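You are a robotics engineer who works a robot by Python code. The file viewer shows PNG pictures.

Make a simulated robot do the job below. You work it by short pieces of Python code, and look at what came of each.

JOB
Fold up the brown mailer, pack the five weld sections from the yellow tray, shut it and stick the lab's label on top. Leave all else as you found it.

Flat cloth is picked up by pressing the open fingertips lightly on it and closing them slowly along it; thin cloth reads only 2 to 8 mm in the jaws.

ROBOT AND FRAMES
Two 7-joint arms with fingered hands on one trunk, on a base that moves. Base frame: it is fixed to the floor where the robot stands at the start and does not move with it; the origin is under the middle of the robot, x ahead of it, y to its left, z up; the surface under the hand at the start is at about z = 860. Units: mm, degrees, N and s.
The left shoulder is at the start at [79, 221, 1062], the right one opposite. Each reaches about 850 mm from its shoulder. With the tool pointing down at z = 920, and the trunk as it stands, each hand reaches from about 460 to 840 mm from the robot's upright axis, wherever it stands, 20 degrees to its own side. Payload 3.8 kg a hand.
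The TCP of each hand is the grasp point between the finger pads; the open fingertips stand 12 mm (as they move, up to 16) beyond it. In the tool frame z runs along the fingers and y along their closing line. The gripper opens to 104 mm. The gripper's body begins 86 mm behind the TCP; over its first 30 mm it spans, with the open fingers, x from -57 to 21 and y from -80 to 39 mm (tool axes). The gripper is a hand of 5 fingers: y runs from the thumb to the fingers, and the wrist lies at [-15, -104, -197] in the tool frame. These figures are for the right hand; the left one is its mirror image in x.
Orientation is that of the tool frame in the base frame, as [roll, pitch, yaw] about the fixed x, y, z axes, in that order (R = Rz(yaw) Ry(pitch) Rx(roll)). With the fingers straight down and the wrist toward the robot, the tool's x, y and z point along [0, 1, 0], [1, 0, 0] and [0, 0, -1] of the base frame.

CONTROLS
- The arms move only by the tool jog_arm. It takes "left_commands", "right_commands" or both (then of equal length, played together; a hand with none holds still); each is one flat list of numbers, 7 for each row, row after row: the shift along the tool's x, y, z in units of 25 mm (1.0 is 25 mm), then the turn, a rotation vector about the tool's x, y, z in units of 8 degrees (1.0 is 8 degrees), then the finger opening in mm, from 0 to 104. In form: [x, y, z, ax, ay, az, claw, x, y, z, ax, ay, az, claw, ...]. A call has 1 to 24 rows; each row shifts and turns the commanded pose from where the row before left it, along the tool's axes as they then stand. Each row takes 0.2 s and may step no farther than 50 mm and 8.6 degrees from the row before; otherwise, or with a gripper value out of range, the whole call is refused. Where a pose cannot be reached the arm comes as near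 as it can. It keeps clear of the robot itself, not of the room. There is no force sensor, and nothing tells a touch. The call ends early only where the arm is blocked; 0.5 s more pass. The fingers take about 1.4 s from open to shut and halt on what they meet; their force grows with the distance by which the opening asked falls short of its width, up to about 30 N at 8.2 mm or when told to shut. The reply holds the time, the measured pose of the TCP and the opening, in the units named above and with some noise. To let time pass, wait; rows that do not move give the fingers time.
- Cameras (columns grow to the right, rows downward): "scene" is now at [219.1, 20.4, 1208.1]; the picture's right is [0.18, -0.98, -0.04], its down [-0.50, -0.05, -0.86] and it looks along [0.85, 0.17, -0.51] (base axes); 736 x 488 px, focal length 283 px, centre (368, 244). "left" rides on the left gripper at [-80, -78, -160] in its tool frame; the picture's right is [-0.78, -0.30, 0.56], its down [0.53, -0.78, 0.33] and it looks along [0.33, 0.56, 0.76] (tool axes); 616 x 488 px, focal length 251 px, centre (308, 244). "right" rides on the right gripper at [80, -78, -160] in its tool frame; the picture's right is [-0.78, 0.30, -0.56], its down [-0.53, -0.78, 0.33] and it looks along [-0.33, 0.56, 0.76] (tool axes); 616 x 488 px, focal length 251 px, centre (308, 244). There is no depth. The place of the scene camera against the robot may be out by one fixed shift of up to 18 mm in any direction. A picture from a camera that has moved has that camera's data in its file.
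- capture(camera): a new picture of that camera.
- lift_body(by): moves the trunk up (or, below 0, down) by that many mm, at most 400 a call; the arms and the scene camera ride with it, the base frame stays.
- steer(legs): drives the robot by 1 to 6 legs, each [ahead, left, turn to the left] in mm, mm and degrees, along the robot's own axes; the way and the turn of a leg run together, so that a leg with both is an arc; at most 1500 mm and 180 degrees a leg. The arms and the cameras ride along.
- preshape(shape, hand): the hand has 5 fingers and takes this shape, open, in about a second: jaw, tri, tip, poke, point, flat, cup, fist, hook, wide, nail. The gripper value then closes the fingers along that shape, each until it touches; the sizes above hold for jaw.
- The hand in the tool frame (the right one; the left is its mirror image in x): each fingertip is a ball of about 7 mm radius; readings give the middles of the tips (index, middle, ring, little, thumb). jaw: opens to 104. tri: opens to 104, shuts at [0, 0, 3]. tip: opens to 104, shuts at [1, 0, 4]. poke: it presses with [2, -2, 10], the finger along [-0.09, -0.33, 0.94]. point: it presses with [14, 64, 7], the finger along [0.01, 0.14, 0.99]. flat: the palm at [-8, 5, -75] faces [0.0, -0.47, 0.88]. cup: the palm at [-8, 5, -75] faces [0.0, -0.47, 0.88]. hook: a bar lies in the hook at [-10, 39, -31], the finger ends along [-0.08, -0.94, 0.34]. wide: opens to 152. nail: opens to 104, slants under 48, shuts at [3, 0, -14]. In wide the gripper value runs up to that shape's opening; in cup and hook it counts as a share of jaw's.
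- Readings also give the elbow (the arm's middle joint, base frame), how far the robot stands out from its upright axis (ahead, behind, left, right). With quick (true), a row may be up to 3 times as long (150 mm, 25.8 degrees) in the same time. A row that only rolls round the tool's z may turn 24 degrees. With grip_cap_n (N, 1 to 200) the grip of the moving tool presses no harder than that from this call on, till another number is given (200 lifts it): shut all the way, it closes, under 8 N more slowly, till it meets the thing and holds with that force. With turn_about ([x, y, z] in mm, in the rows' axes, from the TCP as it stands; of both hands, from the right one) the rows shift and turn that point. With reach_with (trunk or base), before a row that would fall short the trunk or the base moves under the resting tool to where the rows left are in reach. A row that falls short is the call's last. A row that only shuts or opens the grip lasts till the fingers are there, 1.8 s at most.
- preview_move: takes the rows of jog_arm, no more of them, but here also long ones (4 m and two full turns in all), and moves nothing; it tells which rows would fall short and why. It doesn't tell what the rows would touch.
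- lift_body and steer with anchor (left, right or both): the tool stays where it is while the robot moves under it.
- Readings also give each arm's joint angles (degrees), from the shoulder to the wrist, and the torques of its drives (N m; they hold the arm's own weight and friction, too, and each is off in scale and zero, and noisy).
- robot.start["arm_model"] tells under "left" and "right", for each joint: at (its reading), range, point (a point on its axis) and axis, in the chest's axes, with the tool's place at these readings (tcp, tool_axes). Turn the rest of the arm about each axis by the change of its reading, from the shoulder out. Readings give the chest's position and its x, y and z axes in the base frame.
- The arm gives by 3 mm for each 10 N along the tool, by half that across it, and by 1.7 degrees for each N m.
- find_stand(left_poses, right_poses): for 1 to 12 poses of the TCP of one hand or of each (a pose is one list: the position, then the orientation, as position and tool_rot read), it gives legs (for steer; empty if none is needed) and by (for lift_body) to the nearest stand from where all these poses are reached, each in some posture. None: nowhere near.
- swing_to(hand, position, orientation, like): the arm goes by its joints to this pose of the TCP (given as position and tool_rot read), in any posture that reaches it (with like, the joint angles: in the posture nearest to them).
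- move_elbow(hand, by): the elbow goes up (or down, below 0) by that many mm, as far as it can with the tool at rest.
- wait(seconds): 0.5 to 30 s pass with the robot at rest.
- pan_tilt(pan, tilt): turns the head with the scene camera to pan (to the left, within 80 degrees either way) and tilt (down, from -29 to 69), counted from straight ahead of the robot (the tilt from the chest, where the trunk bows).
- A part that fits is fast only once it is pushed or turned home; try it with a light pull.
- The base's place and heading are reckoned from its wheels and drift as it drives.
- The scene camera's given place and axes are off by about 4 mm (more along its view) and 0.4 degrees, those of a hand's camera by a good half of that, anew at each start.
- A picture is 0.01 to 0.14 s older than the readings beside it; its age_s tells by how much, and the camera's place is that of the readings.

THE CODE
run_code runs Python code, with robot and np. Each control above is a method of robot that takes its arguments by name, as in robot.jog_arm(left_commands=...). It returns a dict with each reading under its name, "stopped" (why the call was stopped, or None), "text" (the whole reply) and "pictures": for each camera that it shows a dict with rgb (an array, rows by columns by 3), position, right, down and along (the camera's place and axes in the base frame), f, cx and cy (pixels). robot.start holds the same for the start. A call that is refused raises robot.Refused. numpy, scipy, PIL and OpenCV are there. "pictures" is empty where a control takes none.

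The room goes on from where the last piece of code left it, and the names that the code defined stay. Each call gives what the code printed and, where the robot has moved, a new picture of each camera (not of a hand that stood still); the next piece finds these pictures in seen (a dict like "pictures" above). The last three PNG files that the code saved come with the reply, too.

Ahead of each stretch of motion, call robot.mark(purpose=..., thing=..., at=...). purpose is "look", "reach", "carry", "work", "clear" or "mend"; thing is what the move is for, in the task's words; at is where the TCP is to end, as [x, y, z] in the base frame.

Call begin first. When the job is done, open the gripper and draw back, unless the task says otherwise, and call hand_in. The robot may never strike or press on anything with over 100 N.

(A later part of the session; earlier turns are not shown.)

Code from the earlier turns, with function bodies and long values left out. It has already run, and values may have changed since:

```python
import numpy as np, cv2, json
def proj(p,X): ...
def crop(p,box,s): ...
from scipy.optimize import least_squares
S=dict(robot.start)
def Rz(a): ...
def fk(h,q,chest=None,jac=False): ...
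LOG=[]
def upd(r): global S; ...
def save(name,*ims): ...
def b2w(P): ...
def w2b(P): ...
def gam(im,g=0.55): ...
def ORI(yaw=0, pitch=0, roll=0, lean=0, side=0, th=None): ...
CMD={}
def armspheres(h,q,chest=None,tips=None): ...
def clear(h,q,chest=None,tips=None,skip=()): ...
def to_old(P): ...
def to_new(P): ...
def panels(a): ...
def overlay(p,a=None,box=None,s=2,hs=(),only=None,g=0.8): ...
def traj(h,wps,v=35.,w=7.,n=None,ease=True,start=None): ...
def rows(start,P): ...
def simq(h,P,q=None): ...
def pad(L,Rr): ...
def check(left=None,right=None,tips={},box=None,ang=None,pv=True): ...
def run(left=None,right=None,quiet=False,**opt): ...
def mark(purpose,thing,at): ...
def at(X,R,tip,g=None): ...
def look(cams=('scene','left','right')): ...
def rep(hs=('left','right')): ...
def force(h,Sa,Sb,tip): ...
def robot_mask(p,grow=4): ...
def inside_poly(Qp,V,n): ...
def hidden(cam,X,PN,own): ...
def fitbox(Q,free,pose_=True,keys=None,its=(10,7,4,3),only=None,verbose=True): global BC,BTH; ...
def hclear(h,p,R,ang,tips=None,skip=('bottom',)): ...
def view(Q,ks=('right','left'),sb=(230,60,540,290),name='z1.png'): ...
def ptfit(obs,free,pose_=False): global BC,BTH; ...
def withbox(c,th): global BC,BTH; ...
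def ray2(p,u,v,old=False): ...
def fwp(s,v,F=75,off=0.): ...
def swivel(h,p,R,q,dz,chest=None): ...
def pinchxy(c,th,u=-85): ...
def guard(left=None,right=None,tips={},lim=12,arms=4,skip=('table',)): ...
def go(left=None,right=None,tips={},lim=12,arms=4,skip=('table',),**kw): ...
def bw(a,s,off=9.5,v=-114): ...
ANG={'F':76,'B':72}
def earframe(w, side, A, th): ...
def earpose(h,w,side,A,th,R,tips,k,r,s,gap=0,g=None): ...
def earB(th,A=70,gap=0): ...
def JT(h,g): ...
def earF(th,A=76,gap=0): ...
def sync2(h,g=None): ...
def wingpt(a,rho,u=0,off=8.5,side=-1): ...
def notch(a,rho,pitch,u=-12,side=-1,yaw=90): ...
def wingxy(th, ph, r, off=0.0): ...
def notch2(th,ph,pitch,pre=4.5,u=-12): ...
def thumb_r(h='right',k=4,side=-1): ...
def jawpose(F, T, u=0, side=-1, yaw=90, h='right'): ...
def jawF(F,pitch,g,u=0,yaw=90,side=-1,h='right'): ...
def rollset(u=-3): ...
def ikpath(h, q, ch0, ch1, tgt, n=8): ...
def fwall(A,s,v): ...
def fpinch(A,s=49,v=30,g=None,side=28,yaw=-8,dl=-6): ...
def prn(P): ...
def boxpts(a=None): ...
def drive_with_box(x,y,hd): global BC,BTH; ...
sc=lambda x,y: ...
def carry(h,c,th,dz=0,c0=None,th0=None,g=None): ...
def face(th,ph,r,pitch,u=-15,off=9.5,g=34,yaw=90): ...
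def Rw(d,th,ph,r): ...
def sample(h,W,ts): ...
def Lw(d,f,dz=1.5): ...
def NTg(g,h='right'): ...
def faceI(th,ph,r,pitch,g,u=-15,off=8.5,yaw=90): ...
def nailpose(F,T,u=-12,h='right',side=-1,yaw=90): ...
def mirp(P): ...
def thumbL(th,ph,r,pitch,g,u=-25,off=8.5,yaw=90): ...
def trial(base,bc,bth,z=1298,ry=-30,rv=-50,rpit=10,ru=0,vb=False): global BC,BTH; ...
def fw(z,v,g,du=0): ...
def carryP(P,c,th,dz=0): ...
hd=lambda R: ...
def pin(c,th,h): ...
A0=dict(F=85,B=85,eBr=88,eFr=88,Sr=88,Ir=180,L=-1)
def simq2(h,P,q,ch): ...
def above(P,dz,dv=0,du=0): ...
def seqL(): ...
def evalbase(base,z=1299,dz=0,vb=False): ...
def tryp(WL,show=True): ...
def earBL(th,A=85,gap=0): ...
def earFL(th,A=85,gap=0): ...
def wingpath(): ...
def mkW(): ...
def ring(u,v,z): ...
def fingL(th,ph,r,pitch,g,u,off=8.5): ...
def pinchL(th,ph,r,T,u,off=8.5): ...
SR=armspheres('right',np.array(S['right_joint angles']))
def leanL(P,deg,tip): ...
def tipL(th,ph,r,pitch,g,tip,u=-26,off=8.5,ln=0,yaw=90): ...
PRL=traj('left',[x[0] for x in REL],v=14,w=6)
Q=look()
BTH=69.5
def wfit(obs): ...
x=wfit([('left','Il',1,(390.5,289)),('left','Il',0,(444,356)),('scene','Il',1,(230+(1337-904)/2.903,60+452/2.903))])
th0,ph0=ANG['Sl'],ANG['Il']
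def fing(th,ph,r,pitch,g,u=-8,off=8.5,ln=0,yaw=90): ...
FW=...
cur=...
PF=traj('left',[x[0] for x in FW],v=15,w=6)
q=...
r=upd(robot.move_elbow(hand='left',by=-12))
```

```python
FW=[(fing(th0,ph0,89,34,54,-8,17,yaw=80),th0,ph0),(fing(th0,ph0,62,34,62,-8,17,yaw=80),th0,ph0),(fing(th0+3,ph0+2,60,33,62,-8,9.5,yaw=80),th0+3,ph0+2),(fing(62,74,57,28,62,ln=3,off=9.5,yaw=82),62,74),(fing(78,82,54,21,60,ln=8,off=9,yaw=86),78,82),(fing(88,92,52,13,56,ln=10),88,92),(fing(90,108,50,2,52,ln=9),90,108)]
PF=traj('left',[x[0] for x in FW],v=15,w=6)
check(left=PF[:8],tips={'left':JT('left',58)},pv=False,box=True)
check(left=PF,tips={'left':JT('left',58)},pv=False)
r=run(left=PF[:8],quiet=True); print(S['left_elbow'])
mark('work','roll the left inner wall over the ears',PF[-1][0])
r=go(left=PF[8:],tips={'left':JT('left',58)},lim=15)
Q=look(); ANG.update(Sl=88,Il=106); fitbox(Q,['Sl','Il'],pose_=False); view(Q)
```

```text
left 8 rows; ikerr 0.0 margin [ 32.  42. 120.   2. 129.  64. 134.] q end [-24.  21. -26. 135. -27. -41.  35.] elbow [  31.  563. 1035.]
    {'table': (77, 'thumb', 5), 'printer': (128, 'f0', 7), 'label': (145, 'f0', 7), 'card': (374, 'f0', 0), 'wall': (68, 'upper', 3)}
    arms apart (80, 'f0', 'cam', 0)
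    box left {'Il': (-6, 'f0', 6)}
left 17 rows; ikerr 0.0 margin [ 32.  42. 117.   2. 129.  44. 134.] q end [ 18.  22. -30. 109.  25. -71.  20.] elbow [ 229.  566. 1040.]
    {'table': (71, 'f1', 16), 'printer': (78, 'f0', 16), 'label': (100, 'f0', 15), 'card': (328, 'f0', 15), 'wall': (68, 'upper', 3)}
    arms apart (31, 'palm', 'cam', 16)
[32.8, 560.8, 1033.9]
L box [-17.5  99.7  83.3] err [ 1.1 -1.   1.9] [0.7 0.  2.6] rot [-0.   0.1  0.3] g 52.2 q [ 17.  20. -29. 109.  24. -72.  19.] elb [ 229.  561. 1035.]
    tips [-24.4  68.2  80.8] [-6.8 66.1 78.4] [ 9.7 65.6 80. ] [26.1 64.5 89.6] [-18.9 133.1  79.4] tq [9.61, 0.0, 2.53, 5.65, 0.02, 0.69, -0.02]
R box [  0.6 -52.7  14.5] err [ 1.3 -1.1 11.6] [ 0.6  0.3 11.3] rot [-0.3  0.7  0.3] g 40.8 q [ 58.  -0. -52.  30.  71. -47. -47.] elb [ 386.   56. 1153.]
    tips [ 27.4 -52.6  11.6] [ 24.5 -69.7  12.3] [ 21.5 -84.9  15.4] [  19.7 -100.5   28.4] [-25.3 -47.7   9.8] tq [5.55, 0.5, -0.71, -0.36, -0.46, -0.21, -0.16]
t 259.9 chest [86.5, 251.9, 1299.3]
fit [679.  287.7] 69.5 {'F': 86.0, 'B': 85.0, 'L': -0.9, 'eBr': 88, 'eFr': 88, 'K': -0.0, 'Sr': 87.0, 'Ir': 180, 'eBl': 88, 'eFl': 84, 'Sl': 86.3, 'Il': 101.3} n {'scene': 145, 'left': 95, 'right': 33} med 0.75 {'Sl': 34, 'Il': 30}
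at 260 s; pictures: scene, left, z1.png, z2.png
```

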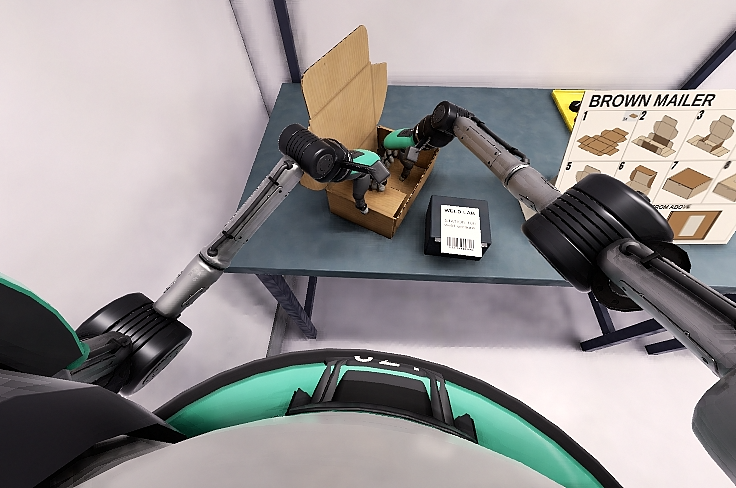

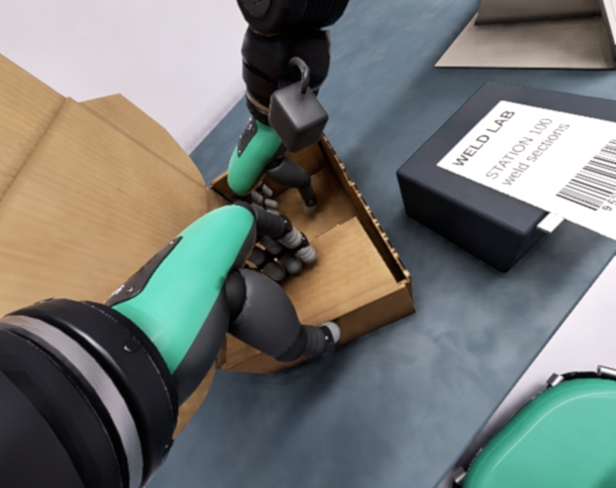

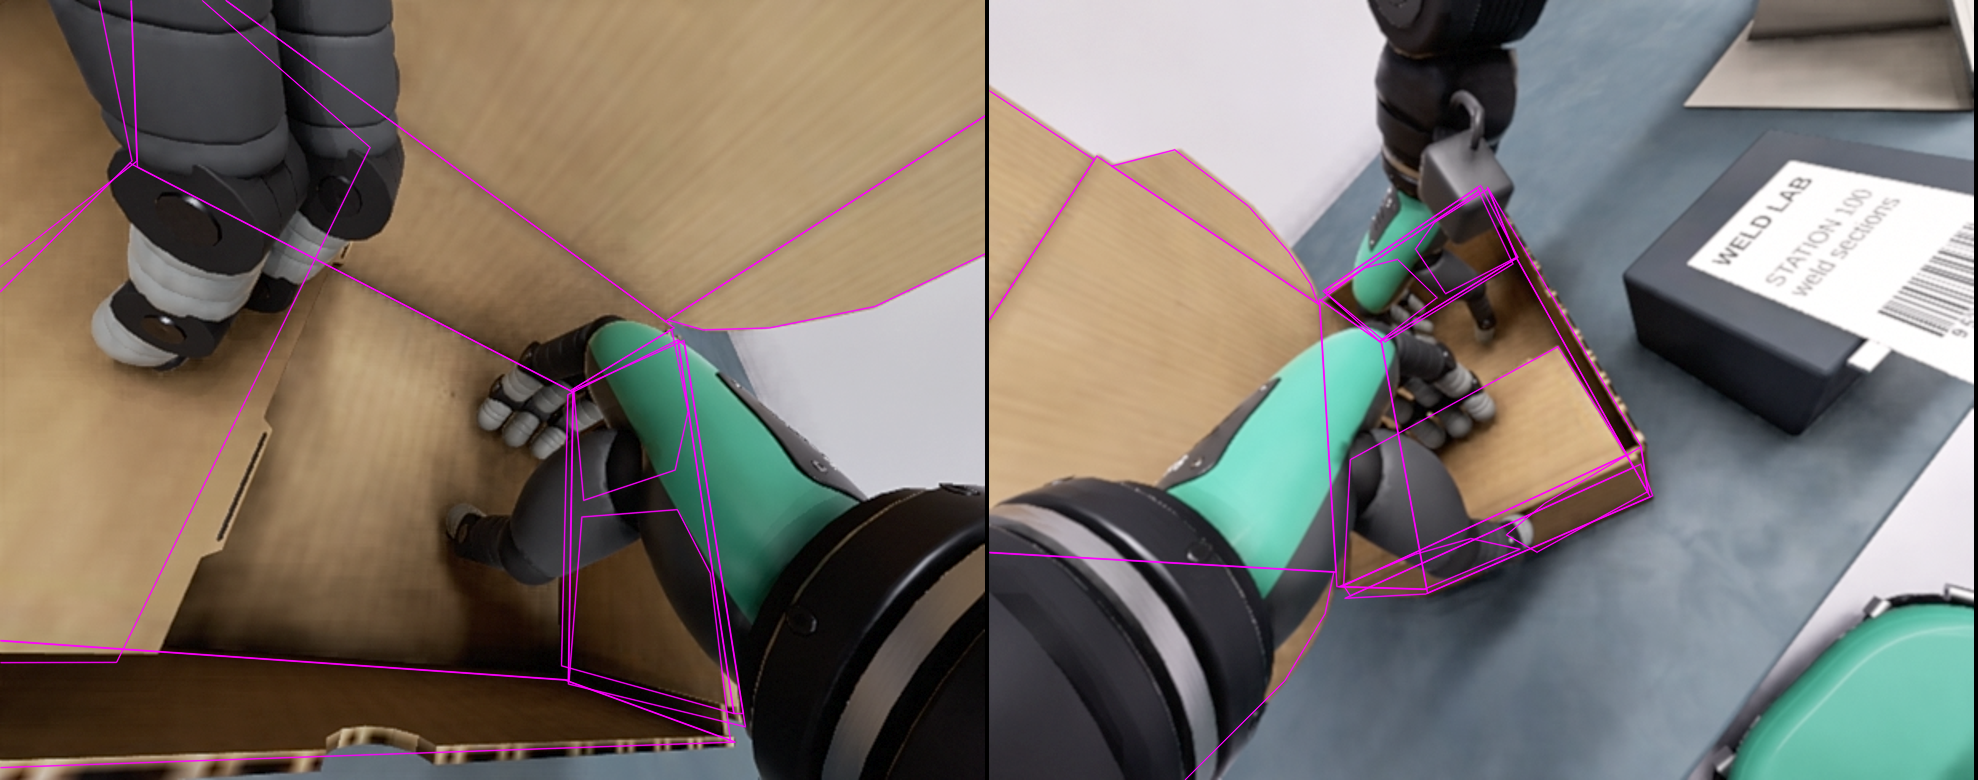

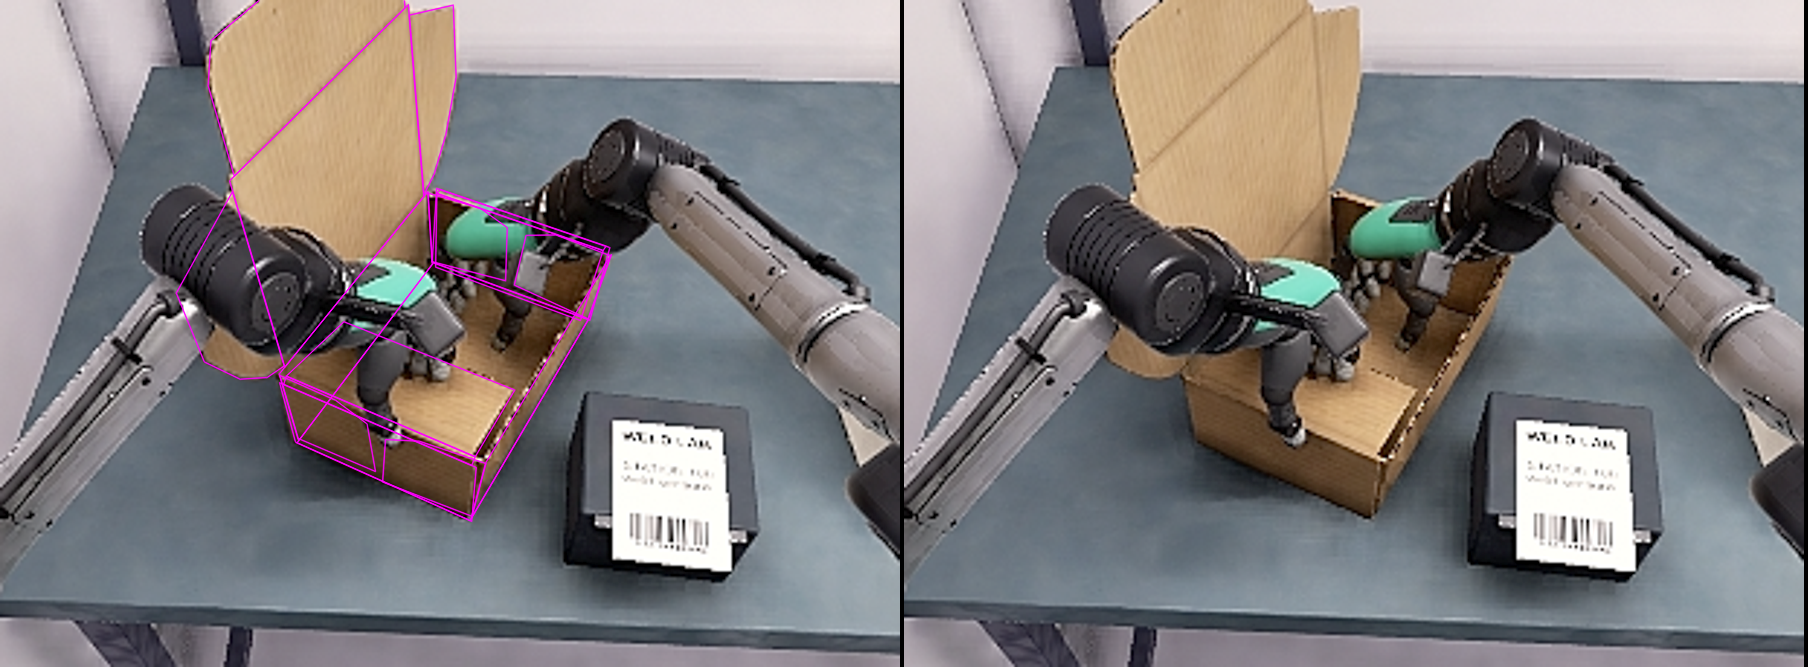

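```python
U=-19
def pin2(F,T,ln):
    P=mirp(jawpose(F,T,U)); return leanL(P,ln,JT('left',P[2])[1])
WP=[pin2(wingxy(90,126,53,8),(-11,62),7),pin2(wingxy(90,146,52,7.5),(-10,46),4),pin2(wingxy(90,163,50,7),(-9.5,38),2)]
last=(b2w((U,119.5,35)),ORI(-90,-5),0.)
for P in WP+[last]: print(w2b(P[0]).round(1),round(P[2]),round(np.degrees(np.arcsin(P[1][2,1]))))
PP=traj('left',WP+[(last[0],last[1],8.)],v=6,w=4)
PP+= [last]*2
mark('work','press the left inner wall against the ears',last[0])
r=go(left=PP,tips={'left':JT('left',30)},lim=15,grip_cap_n=200)
r=run(left=[last],quiet=True); print(S['left_grip_width'],S['left_fingertips'])
Q=look(); ANG.update(Sl=89,Il=176); view(Q)
```

```text
[-18.2 100.6  65.4] 49 -3
[-18.6 106.   49.2] 37 -3
[-18.8 112.6  40.9] 22 -4
[-19.  119.5  35. ] 0 -5
L box [-18.2 112.7  52. ] err [ 0.7 -6.2 16.6] [ 0.9 -7.4 17.3] rot [-2.   0.3 -0.1] g 24.4 q [ 18.  20. -35. 107.  16. -76.  19.] elb [ 236.  553. 1039.]
    tips [-23.9  96.9  49.7] [-7.3 95.6 49.6] [ 9.3 95.3 50.6] [23.7 92.4 62.9] [-18.  122.7  53.6] tq [-3.57, 4.12, -2.88, -5.77, 0.62, -2.66, -0.17]
R box [  1.1 -55.1  15. ] err [ 1.6 -2.3 12.2] [ 1.1 -3.3 11.7] rot [-0.9  0.1  0.4] g 39.6 q [ 58.  -0. -52.  30.  71. -47. -48.] elb [ 386.   56. 1153.]
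    tips [ 27.8 -55.   12.4] [ 25.  -72.1  13.2] [ 22.  -87.2  16.4] [  20.1 -102.6   29.7] [-23.7 -53.6  11.3] tq [4.21, -1.06, -1.43, -0.42, 0.21, -2.04, 0.35]
t 262.8 chest [87.3, 251.5, 1298.6]
24.4 [[-5.7, 15.9, 1.5], [10.9, 17.1, 1.4], [27.5, 17.3, 0.3], [41.9, 19.6, -12.2], [0.2, -10.1, -1.1]]
at 263 s; pictures: scene, left, z1.png, z2.png
```

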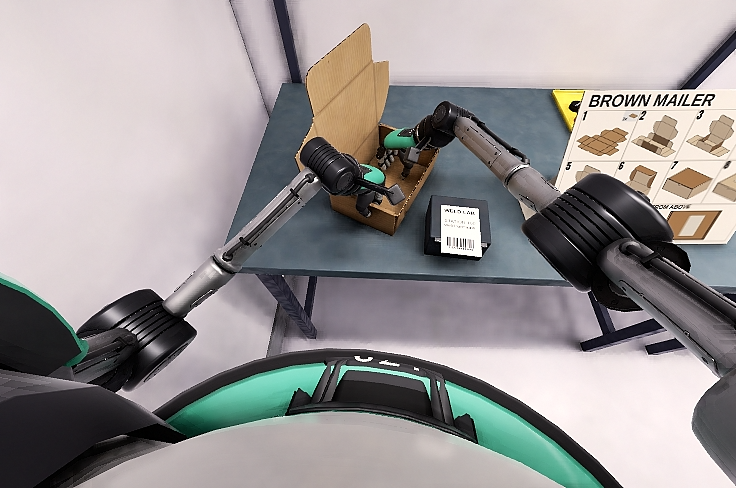

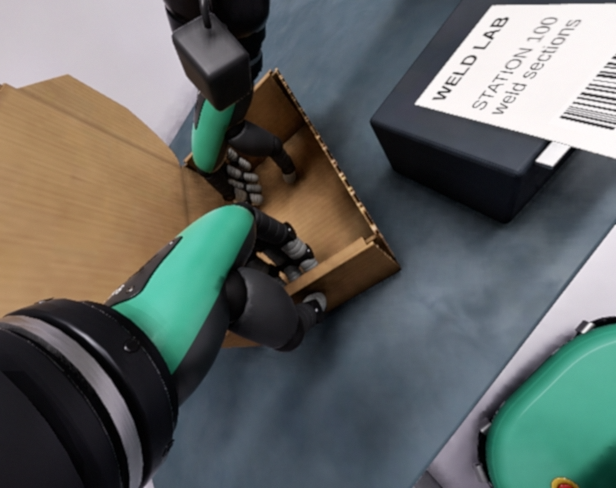

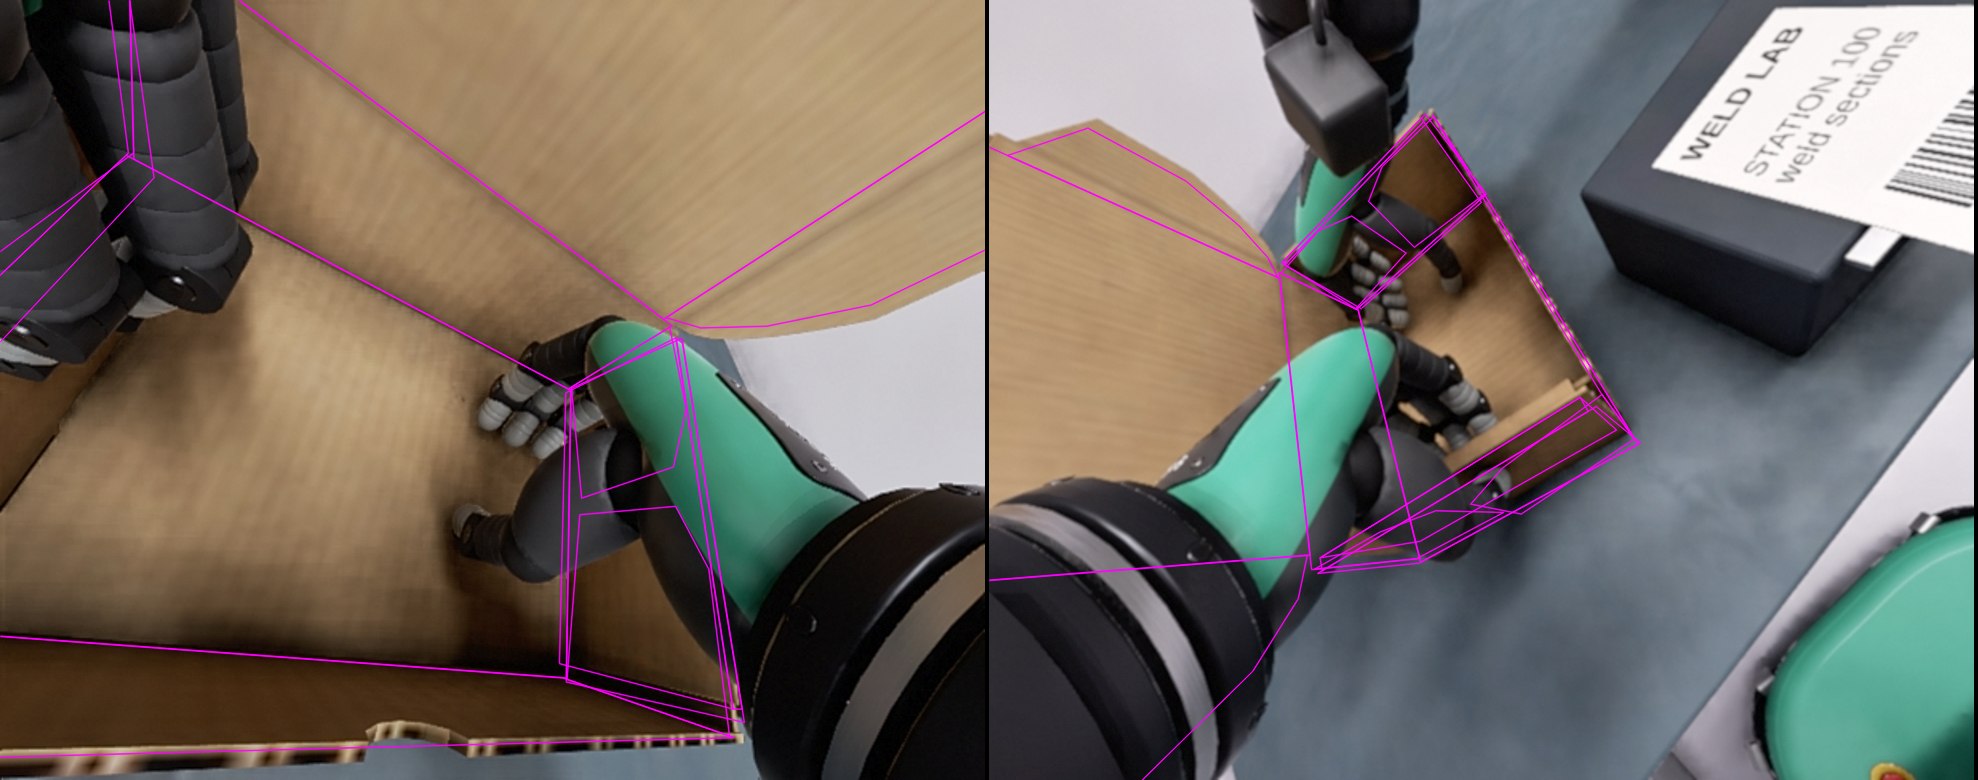

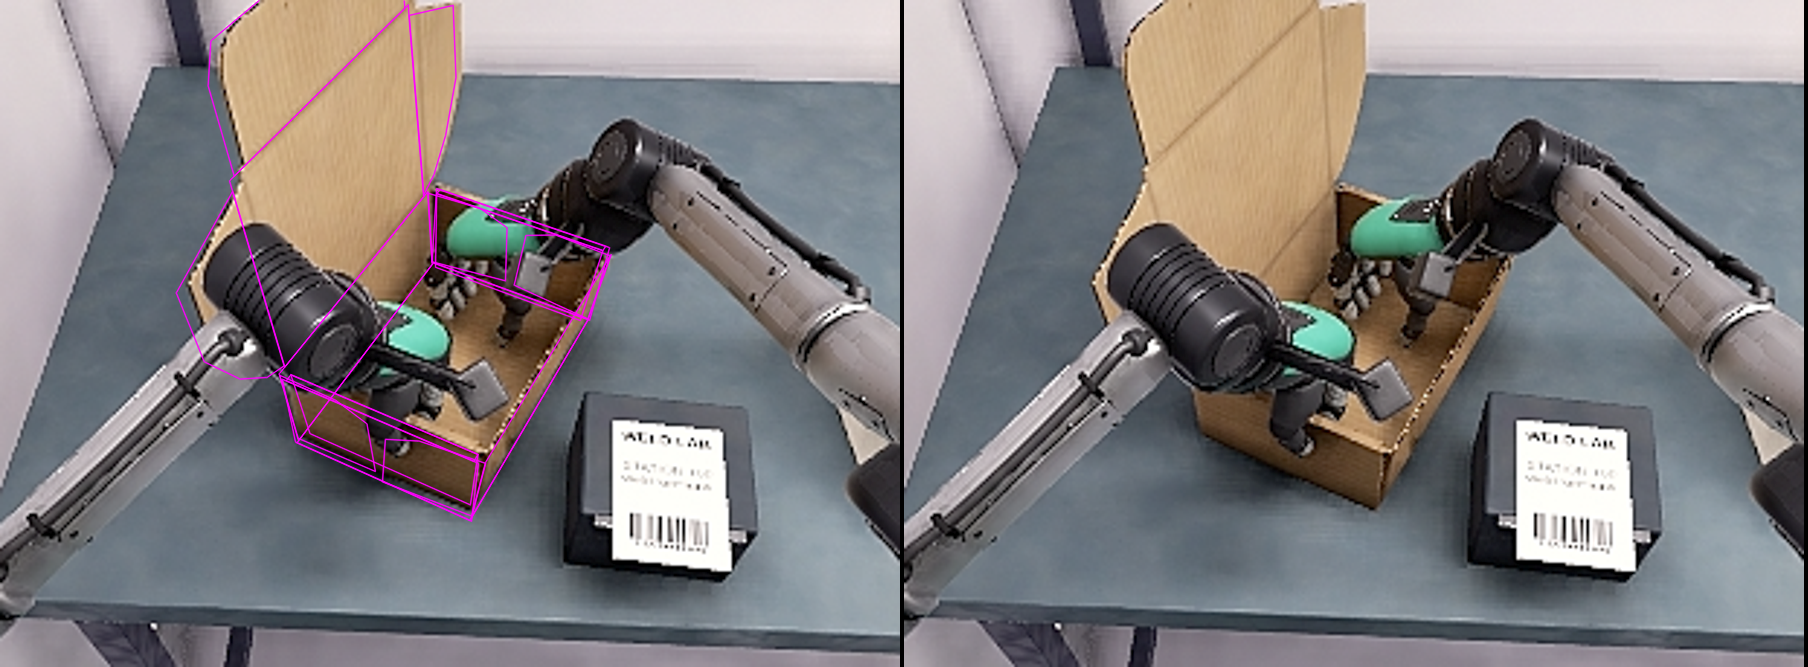

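```python
print(force('left',S,LOG[-4],np.zeros(3))[0])
p,R,g=CMD['left']
tg=(p+Rz(BTH)@np.array([0,-5.5,16.5]),R,0.)
PP=traj('left',[tg],n=4)
mark('work','press the left inner wall against the ears',tg[0])
r=run(left=PP+[tg]*5)
Q=look(); fitbox(Q,['F','B','Sl']); view(Q,sb=None)
save('z2.png',gam(crop(Q['right'],(0,120,200,340),4.5),.5),gam(crop(Q['left'],(230,200,430,370),5),.6))
```

```text
[-2.4 -4.3 26.2]
L box [-18.6 112.5  55.7] err [-0.  -1.7  3.3] [ 0.8 -1.3  5.1] rot [-0.6  0.1  0. ] g 19.1 q [ 19.  19. -35. 107.  17. -78.  20.] elb [ 239.  552. 1039.]
    tips [-23.4  97.4  51.6] [-7.  96.9 51.2] [10.  96.2 54.2] [23.9 96.4 66.6] [-18.7 121.9  56.2] tq [8.51, 0.04, 1.89, 3.12, -0.32, 0.0, 0.06]
R box [  1.  -55.3  15. ] err [ 1.4 -3.4 11.2] [ 1.2 -2.5 12.8] rot [-0.5  0.4  0.4] g 42.0 q [ 58.  -0. -52.  30.  71. -47. -48.] elb [ 386.   56. 1153.]
    tips [ 27.7 -55.1  12.3] [ 24.9 -72.2  13. ] [ 21.9 -87.4  16.1] [  20.1 -102.9   29.3] [-26.9 -48.2  11. ] tq [4.06, 0.09, -1.54, 0.27, -0.18, -1.38, 0.22]
t 265.3 chest [88.2, 251.4, 1300.0]
fit [687.9 284.7] 69.52 {'F': 86.0, 'B': 85.8, 'L': -0.9, 'eBr': 88, 'eFr': 88, 'K': -0.0, 'Sr': 87.0, 'Ir': 180, 'eBl': 88, 'eFl': 84, 'Sl': 88.8, 'Il': 176} n {'scene': 125, 'left': 74, 'right': 35} med 0.46 {'F': 51, 'B': 0, 'Sl': 23}
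at 265 s; pictures: scene, left, z1.png, z2.png
```

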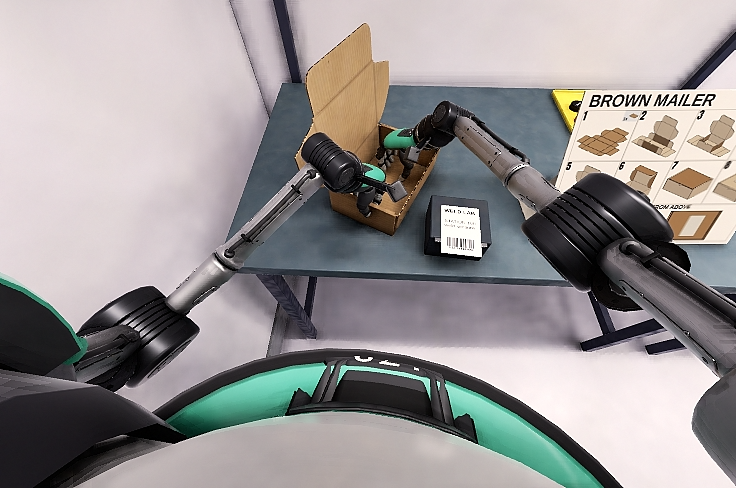

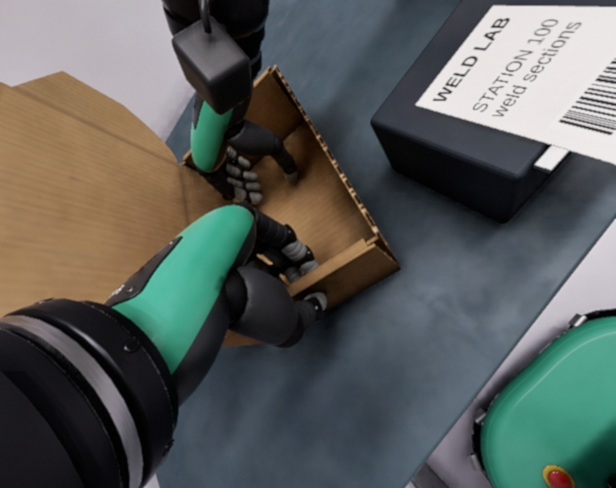

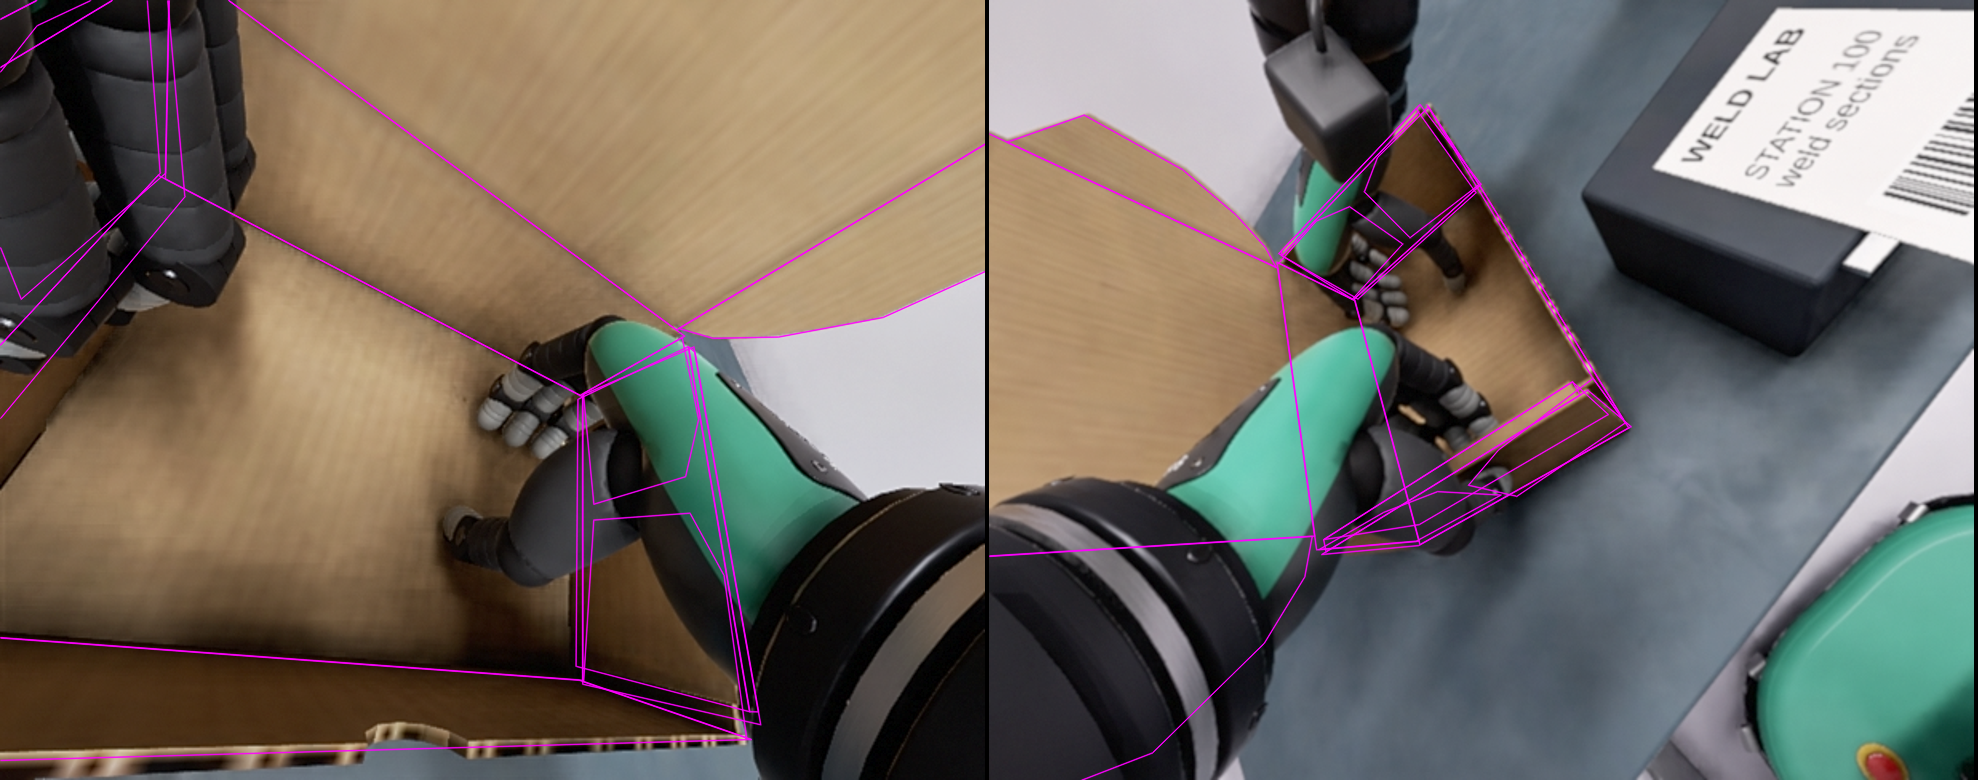

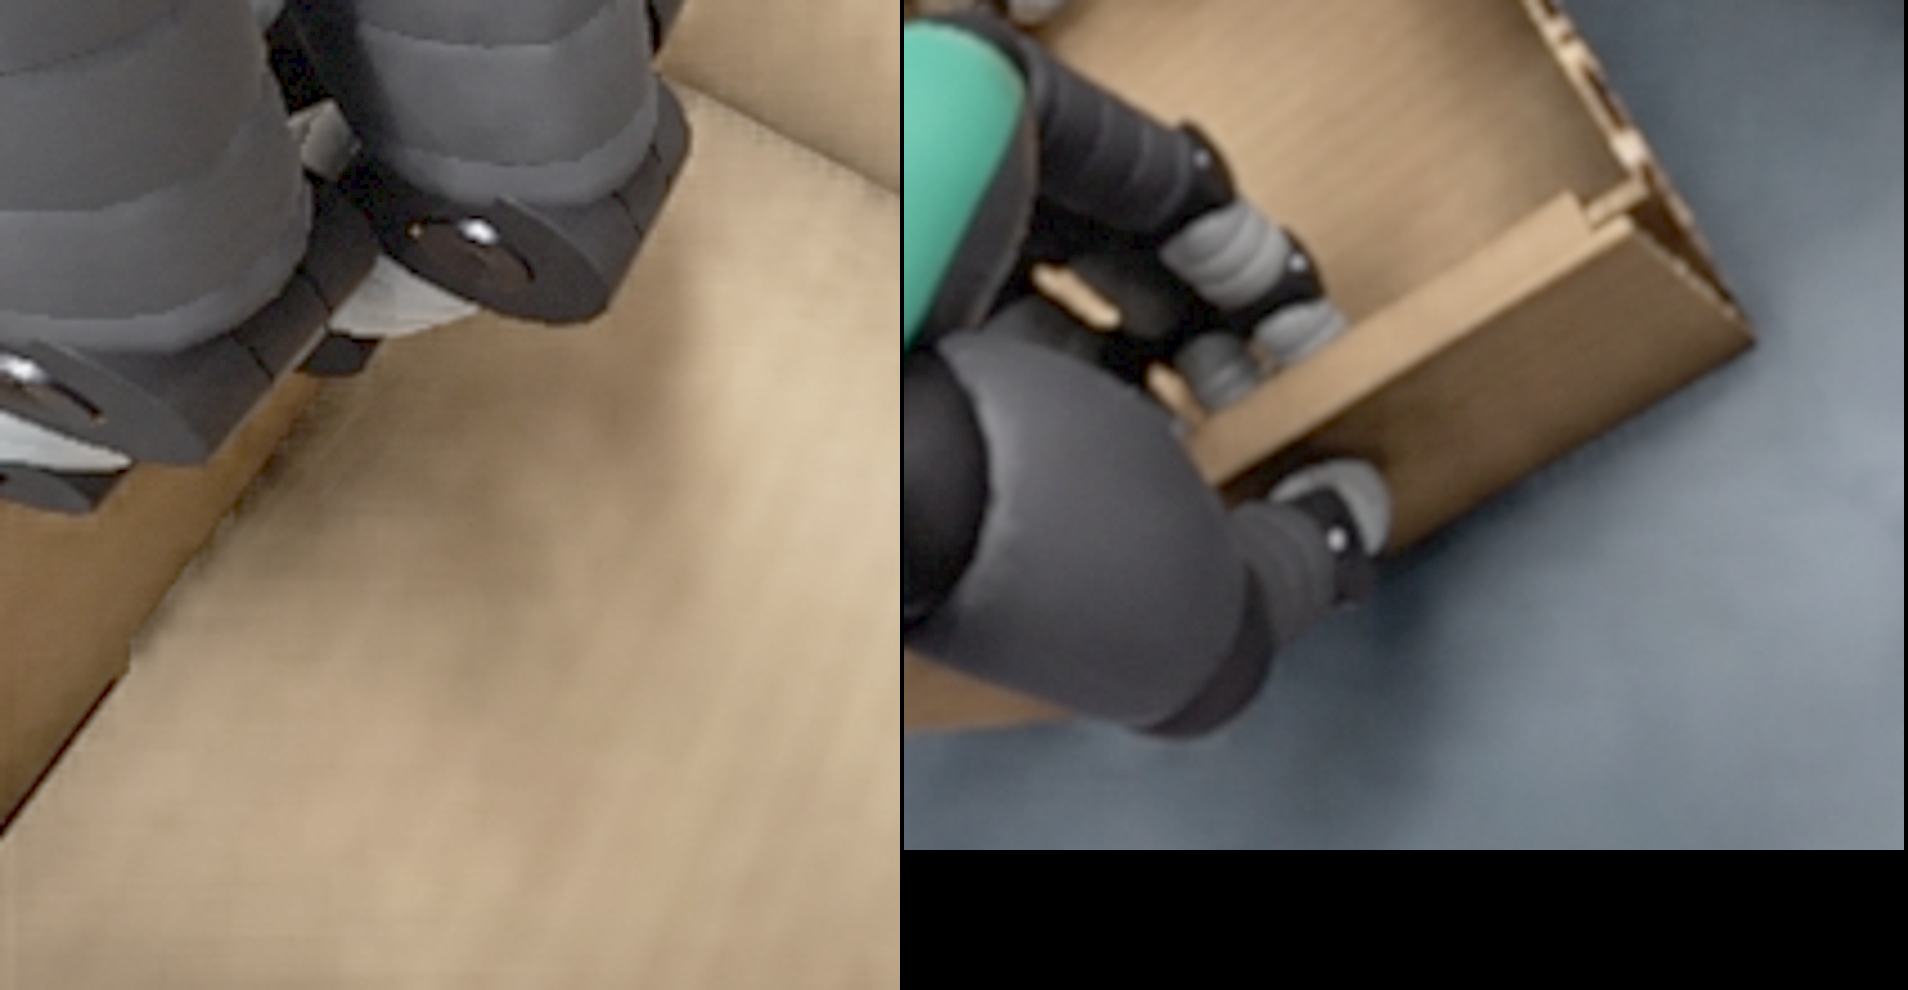

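```python
p,R,g=CMD['left']; th_=np.array(S['left_fingertips'][4])
X=p+R@th_+Rz(BTH)@np.array([0,-1,3.])
R2=ORI(-90,7)
tg=(X-R2@th_,R2,0.)
PP=traj('left',[tg],n=5)
mark('work','press the left inner wall against the ears',tg[0])
r=run(left=PP+[tg]*5)
print(S['left_fingertips'])
Q=look(); fitbox(Q,['F','B','Sl']); view(Q,sb=None)
```

```text
L box [-18.1 124.2  55.2] err [ 1.5  2.3 -1.2] [ 0.8  1.2 -1.3] rot [ 0.2  0.3 -0. ] g 12.7 q [ 12.  23. -34. 113.  11. -65.  22.] elb [ 201.  571. 1032.]
    tips [-24.7 112.9  53.8] [ -8.1 112.1  53.2] [  8.6 112.2  56.1] [ 23.6 112.4  68.4] [-18.6 131.2  54. ] tq [11.48, -1.53, 3.56, 7.14, -0.6, 1.7, 0.17]
R box [  0.8 -44.   14.9] err [ 1.9 -0.3 11. ] [ 0.9 -1.8 12.8] rot [-0.4  0.6  0.3] g 39.3 q [ 59.  -0. -52.  30.  71. -47. -48.] elb [ 386.   56. 1153.]
    tips [ 27.5 -44.   12.1] [ 24.7 -61.   12.8] [ 21.7 -76.2  15.9] [ 19.8 -91.7  29. ] [-27.  -39.1  10.6] tq [5.36, -0.38, -0.95, -0.29, -0.24, -0.75, -0.03]
t 267.9 chest [87.6, 251.4, 1299.1]
[[-6.6, 11.0, 2.8], [10.0, 11.8, 3.4], [26.7, 12.0, 0.4], [41.7, 13.3, -11.9], [-0.5, -7.1, 0.4]]
fit [687.5 284.5] 69.56 {'F': 85.5, 'B': 85.7, 'L': -0.9, 'eBr': 88, 'eFr': 88, 'K': -0.0, 'Sr': 87.0, 'Ir': 180, 'eBl': 88, 'eFl': 84, 'Sl': 82.7, 'Il': 176} n {'scene': 123, 'left': 76, 'right': 35} med 0.37 {'F': 39, 'B': 0, 'Sl': 17}
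at 268 s; pictures: scene, right, left, z1.png
```

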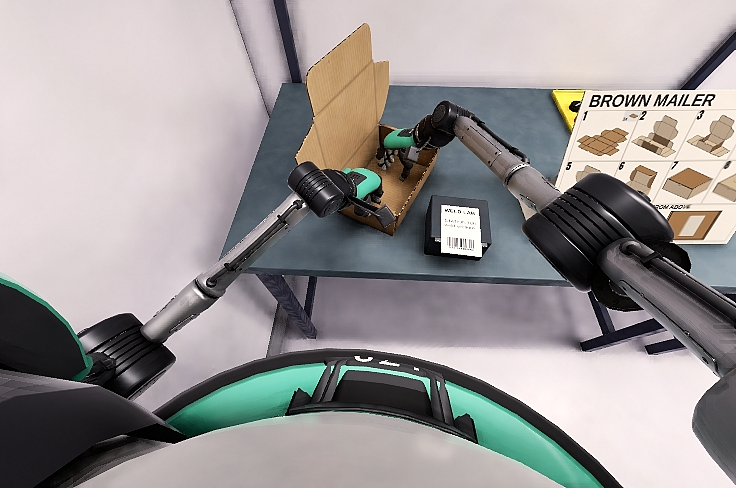

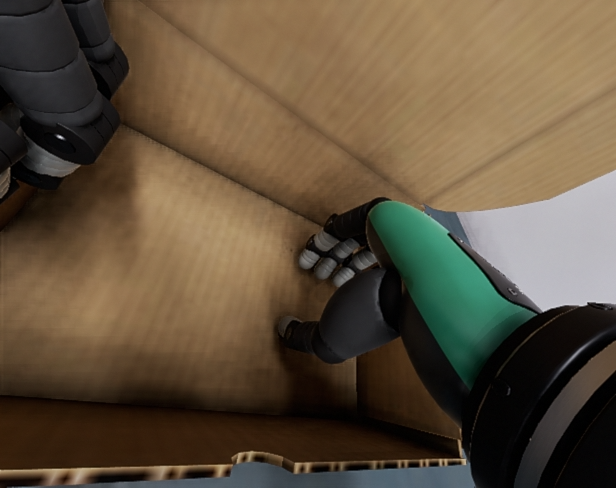

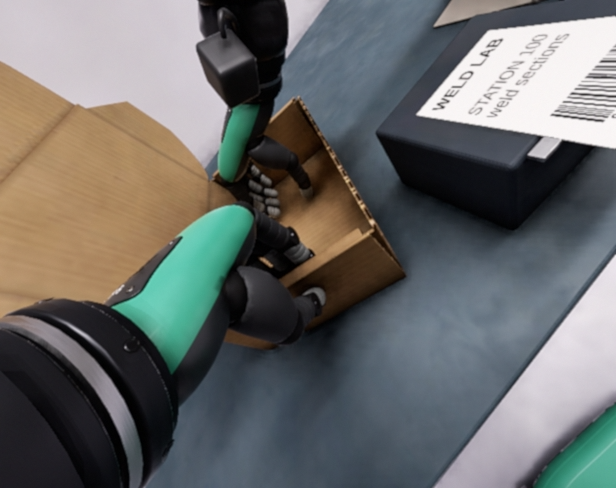

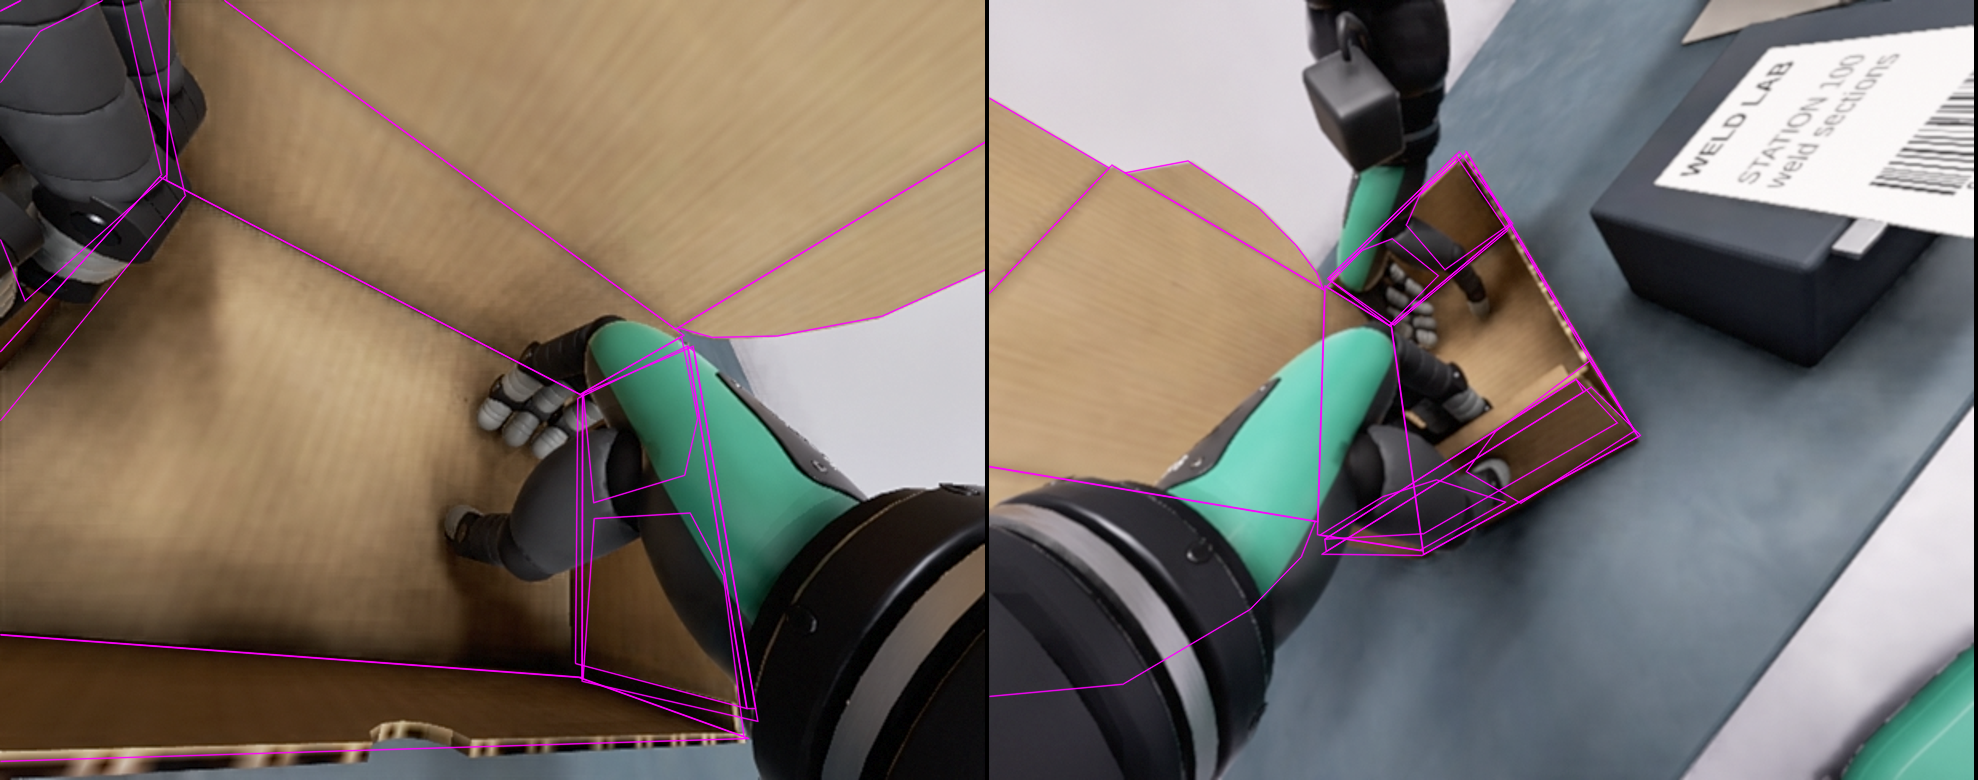

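```python
Qa=Q
p,R,g=CMD['left']; th_=np.array(S['left_fingertips'][4])
X=p+R@th_+Rz(BTH)@np.array([0,1,-8.])
R2=ORI(-90,-12)
tg=(X-R2@th_,R2,0.)
PP=traj('left',[tg],n=6)
mark('work','press the left inner wall down',tg[0]); S1=dict(S)
r=run(left=PP+[tg]*2)
print(S['left_fingertips'])
Q=look(); ANG['Sl']=89; view(Q,sb=None)
save('z2.png',gam(crop(Qa['scene'],(320,170,420,245),9),.6),gam(crop(Q['scene'],(320,170,420,245),9),.6))
```

```text
L box [-18.2 122.7  52.8] err [ 0.9 -0.6  8. ] [ 0.4 -0.3  5.5] rot [-0.9  0.1  0.1] g 12.5 q [ 24.  17. -36. 101.  20. -85.  19.] elb [ 264.  543. 1046.]
    tips [-22.1 113.2  48.6] [ -8.5 112.3  48.4] [  8.6 112.7  51.8] [ 23.5 110.2  63. ] [-18.5 131.8  53.2] tq [6.24, 0.25, 0.9, 1.18, -0.44, 0.57, 0.11]
R box [ -0.3 -44.2  12.7] err [ 0.8 -1.5 10.5] [-0.7 -0.5  9. ] rot [-0.5  0.5  0.4] g 41.1 q [ 58.  -0. -52.  30.  71. -47. -48.] elb [ 386.   56. 1153.]
    tips [ 26.4 -44.1  10. ] [ 23.6 -61.2  10.7] [ 20.6 -76.4  13.8] [ 18.7 -91.9  27. ] [-27.8 -38.1   9.8] tq [5.96, -0.44, -0.74, 0.77, -0.03, -0.75, 0.11]
t 269.8 chest [85.6, 251.9, 1296.9]
[[-3.9, 10.1, 2.4], [9.7, 11.1, 2.3], [26.8, 10.1, -1.0], [41.7, 10.4, -12.5], [-0.3, -9.0, 1.4]]
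at 270 s; pictures: scene, left, z1.png, z2.png
```

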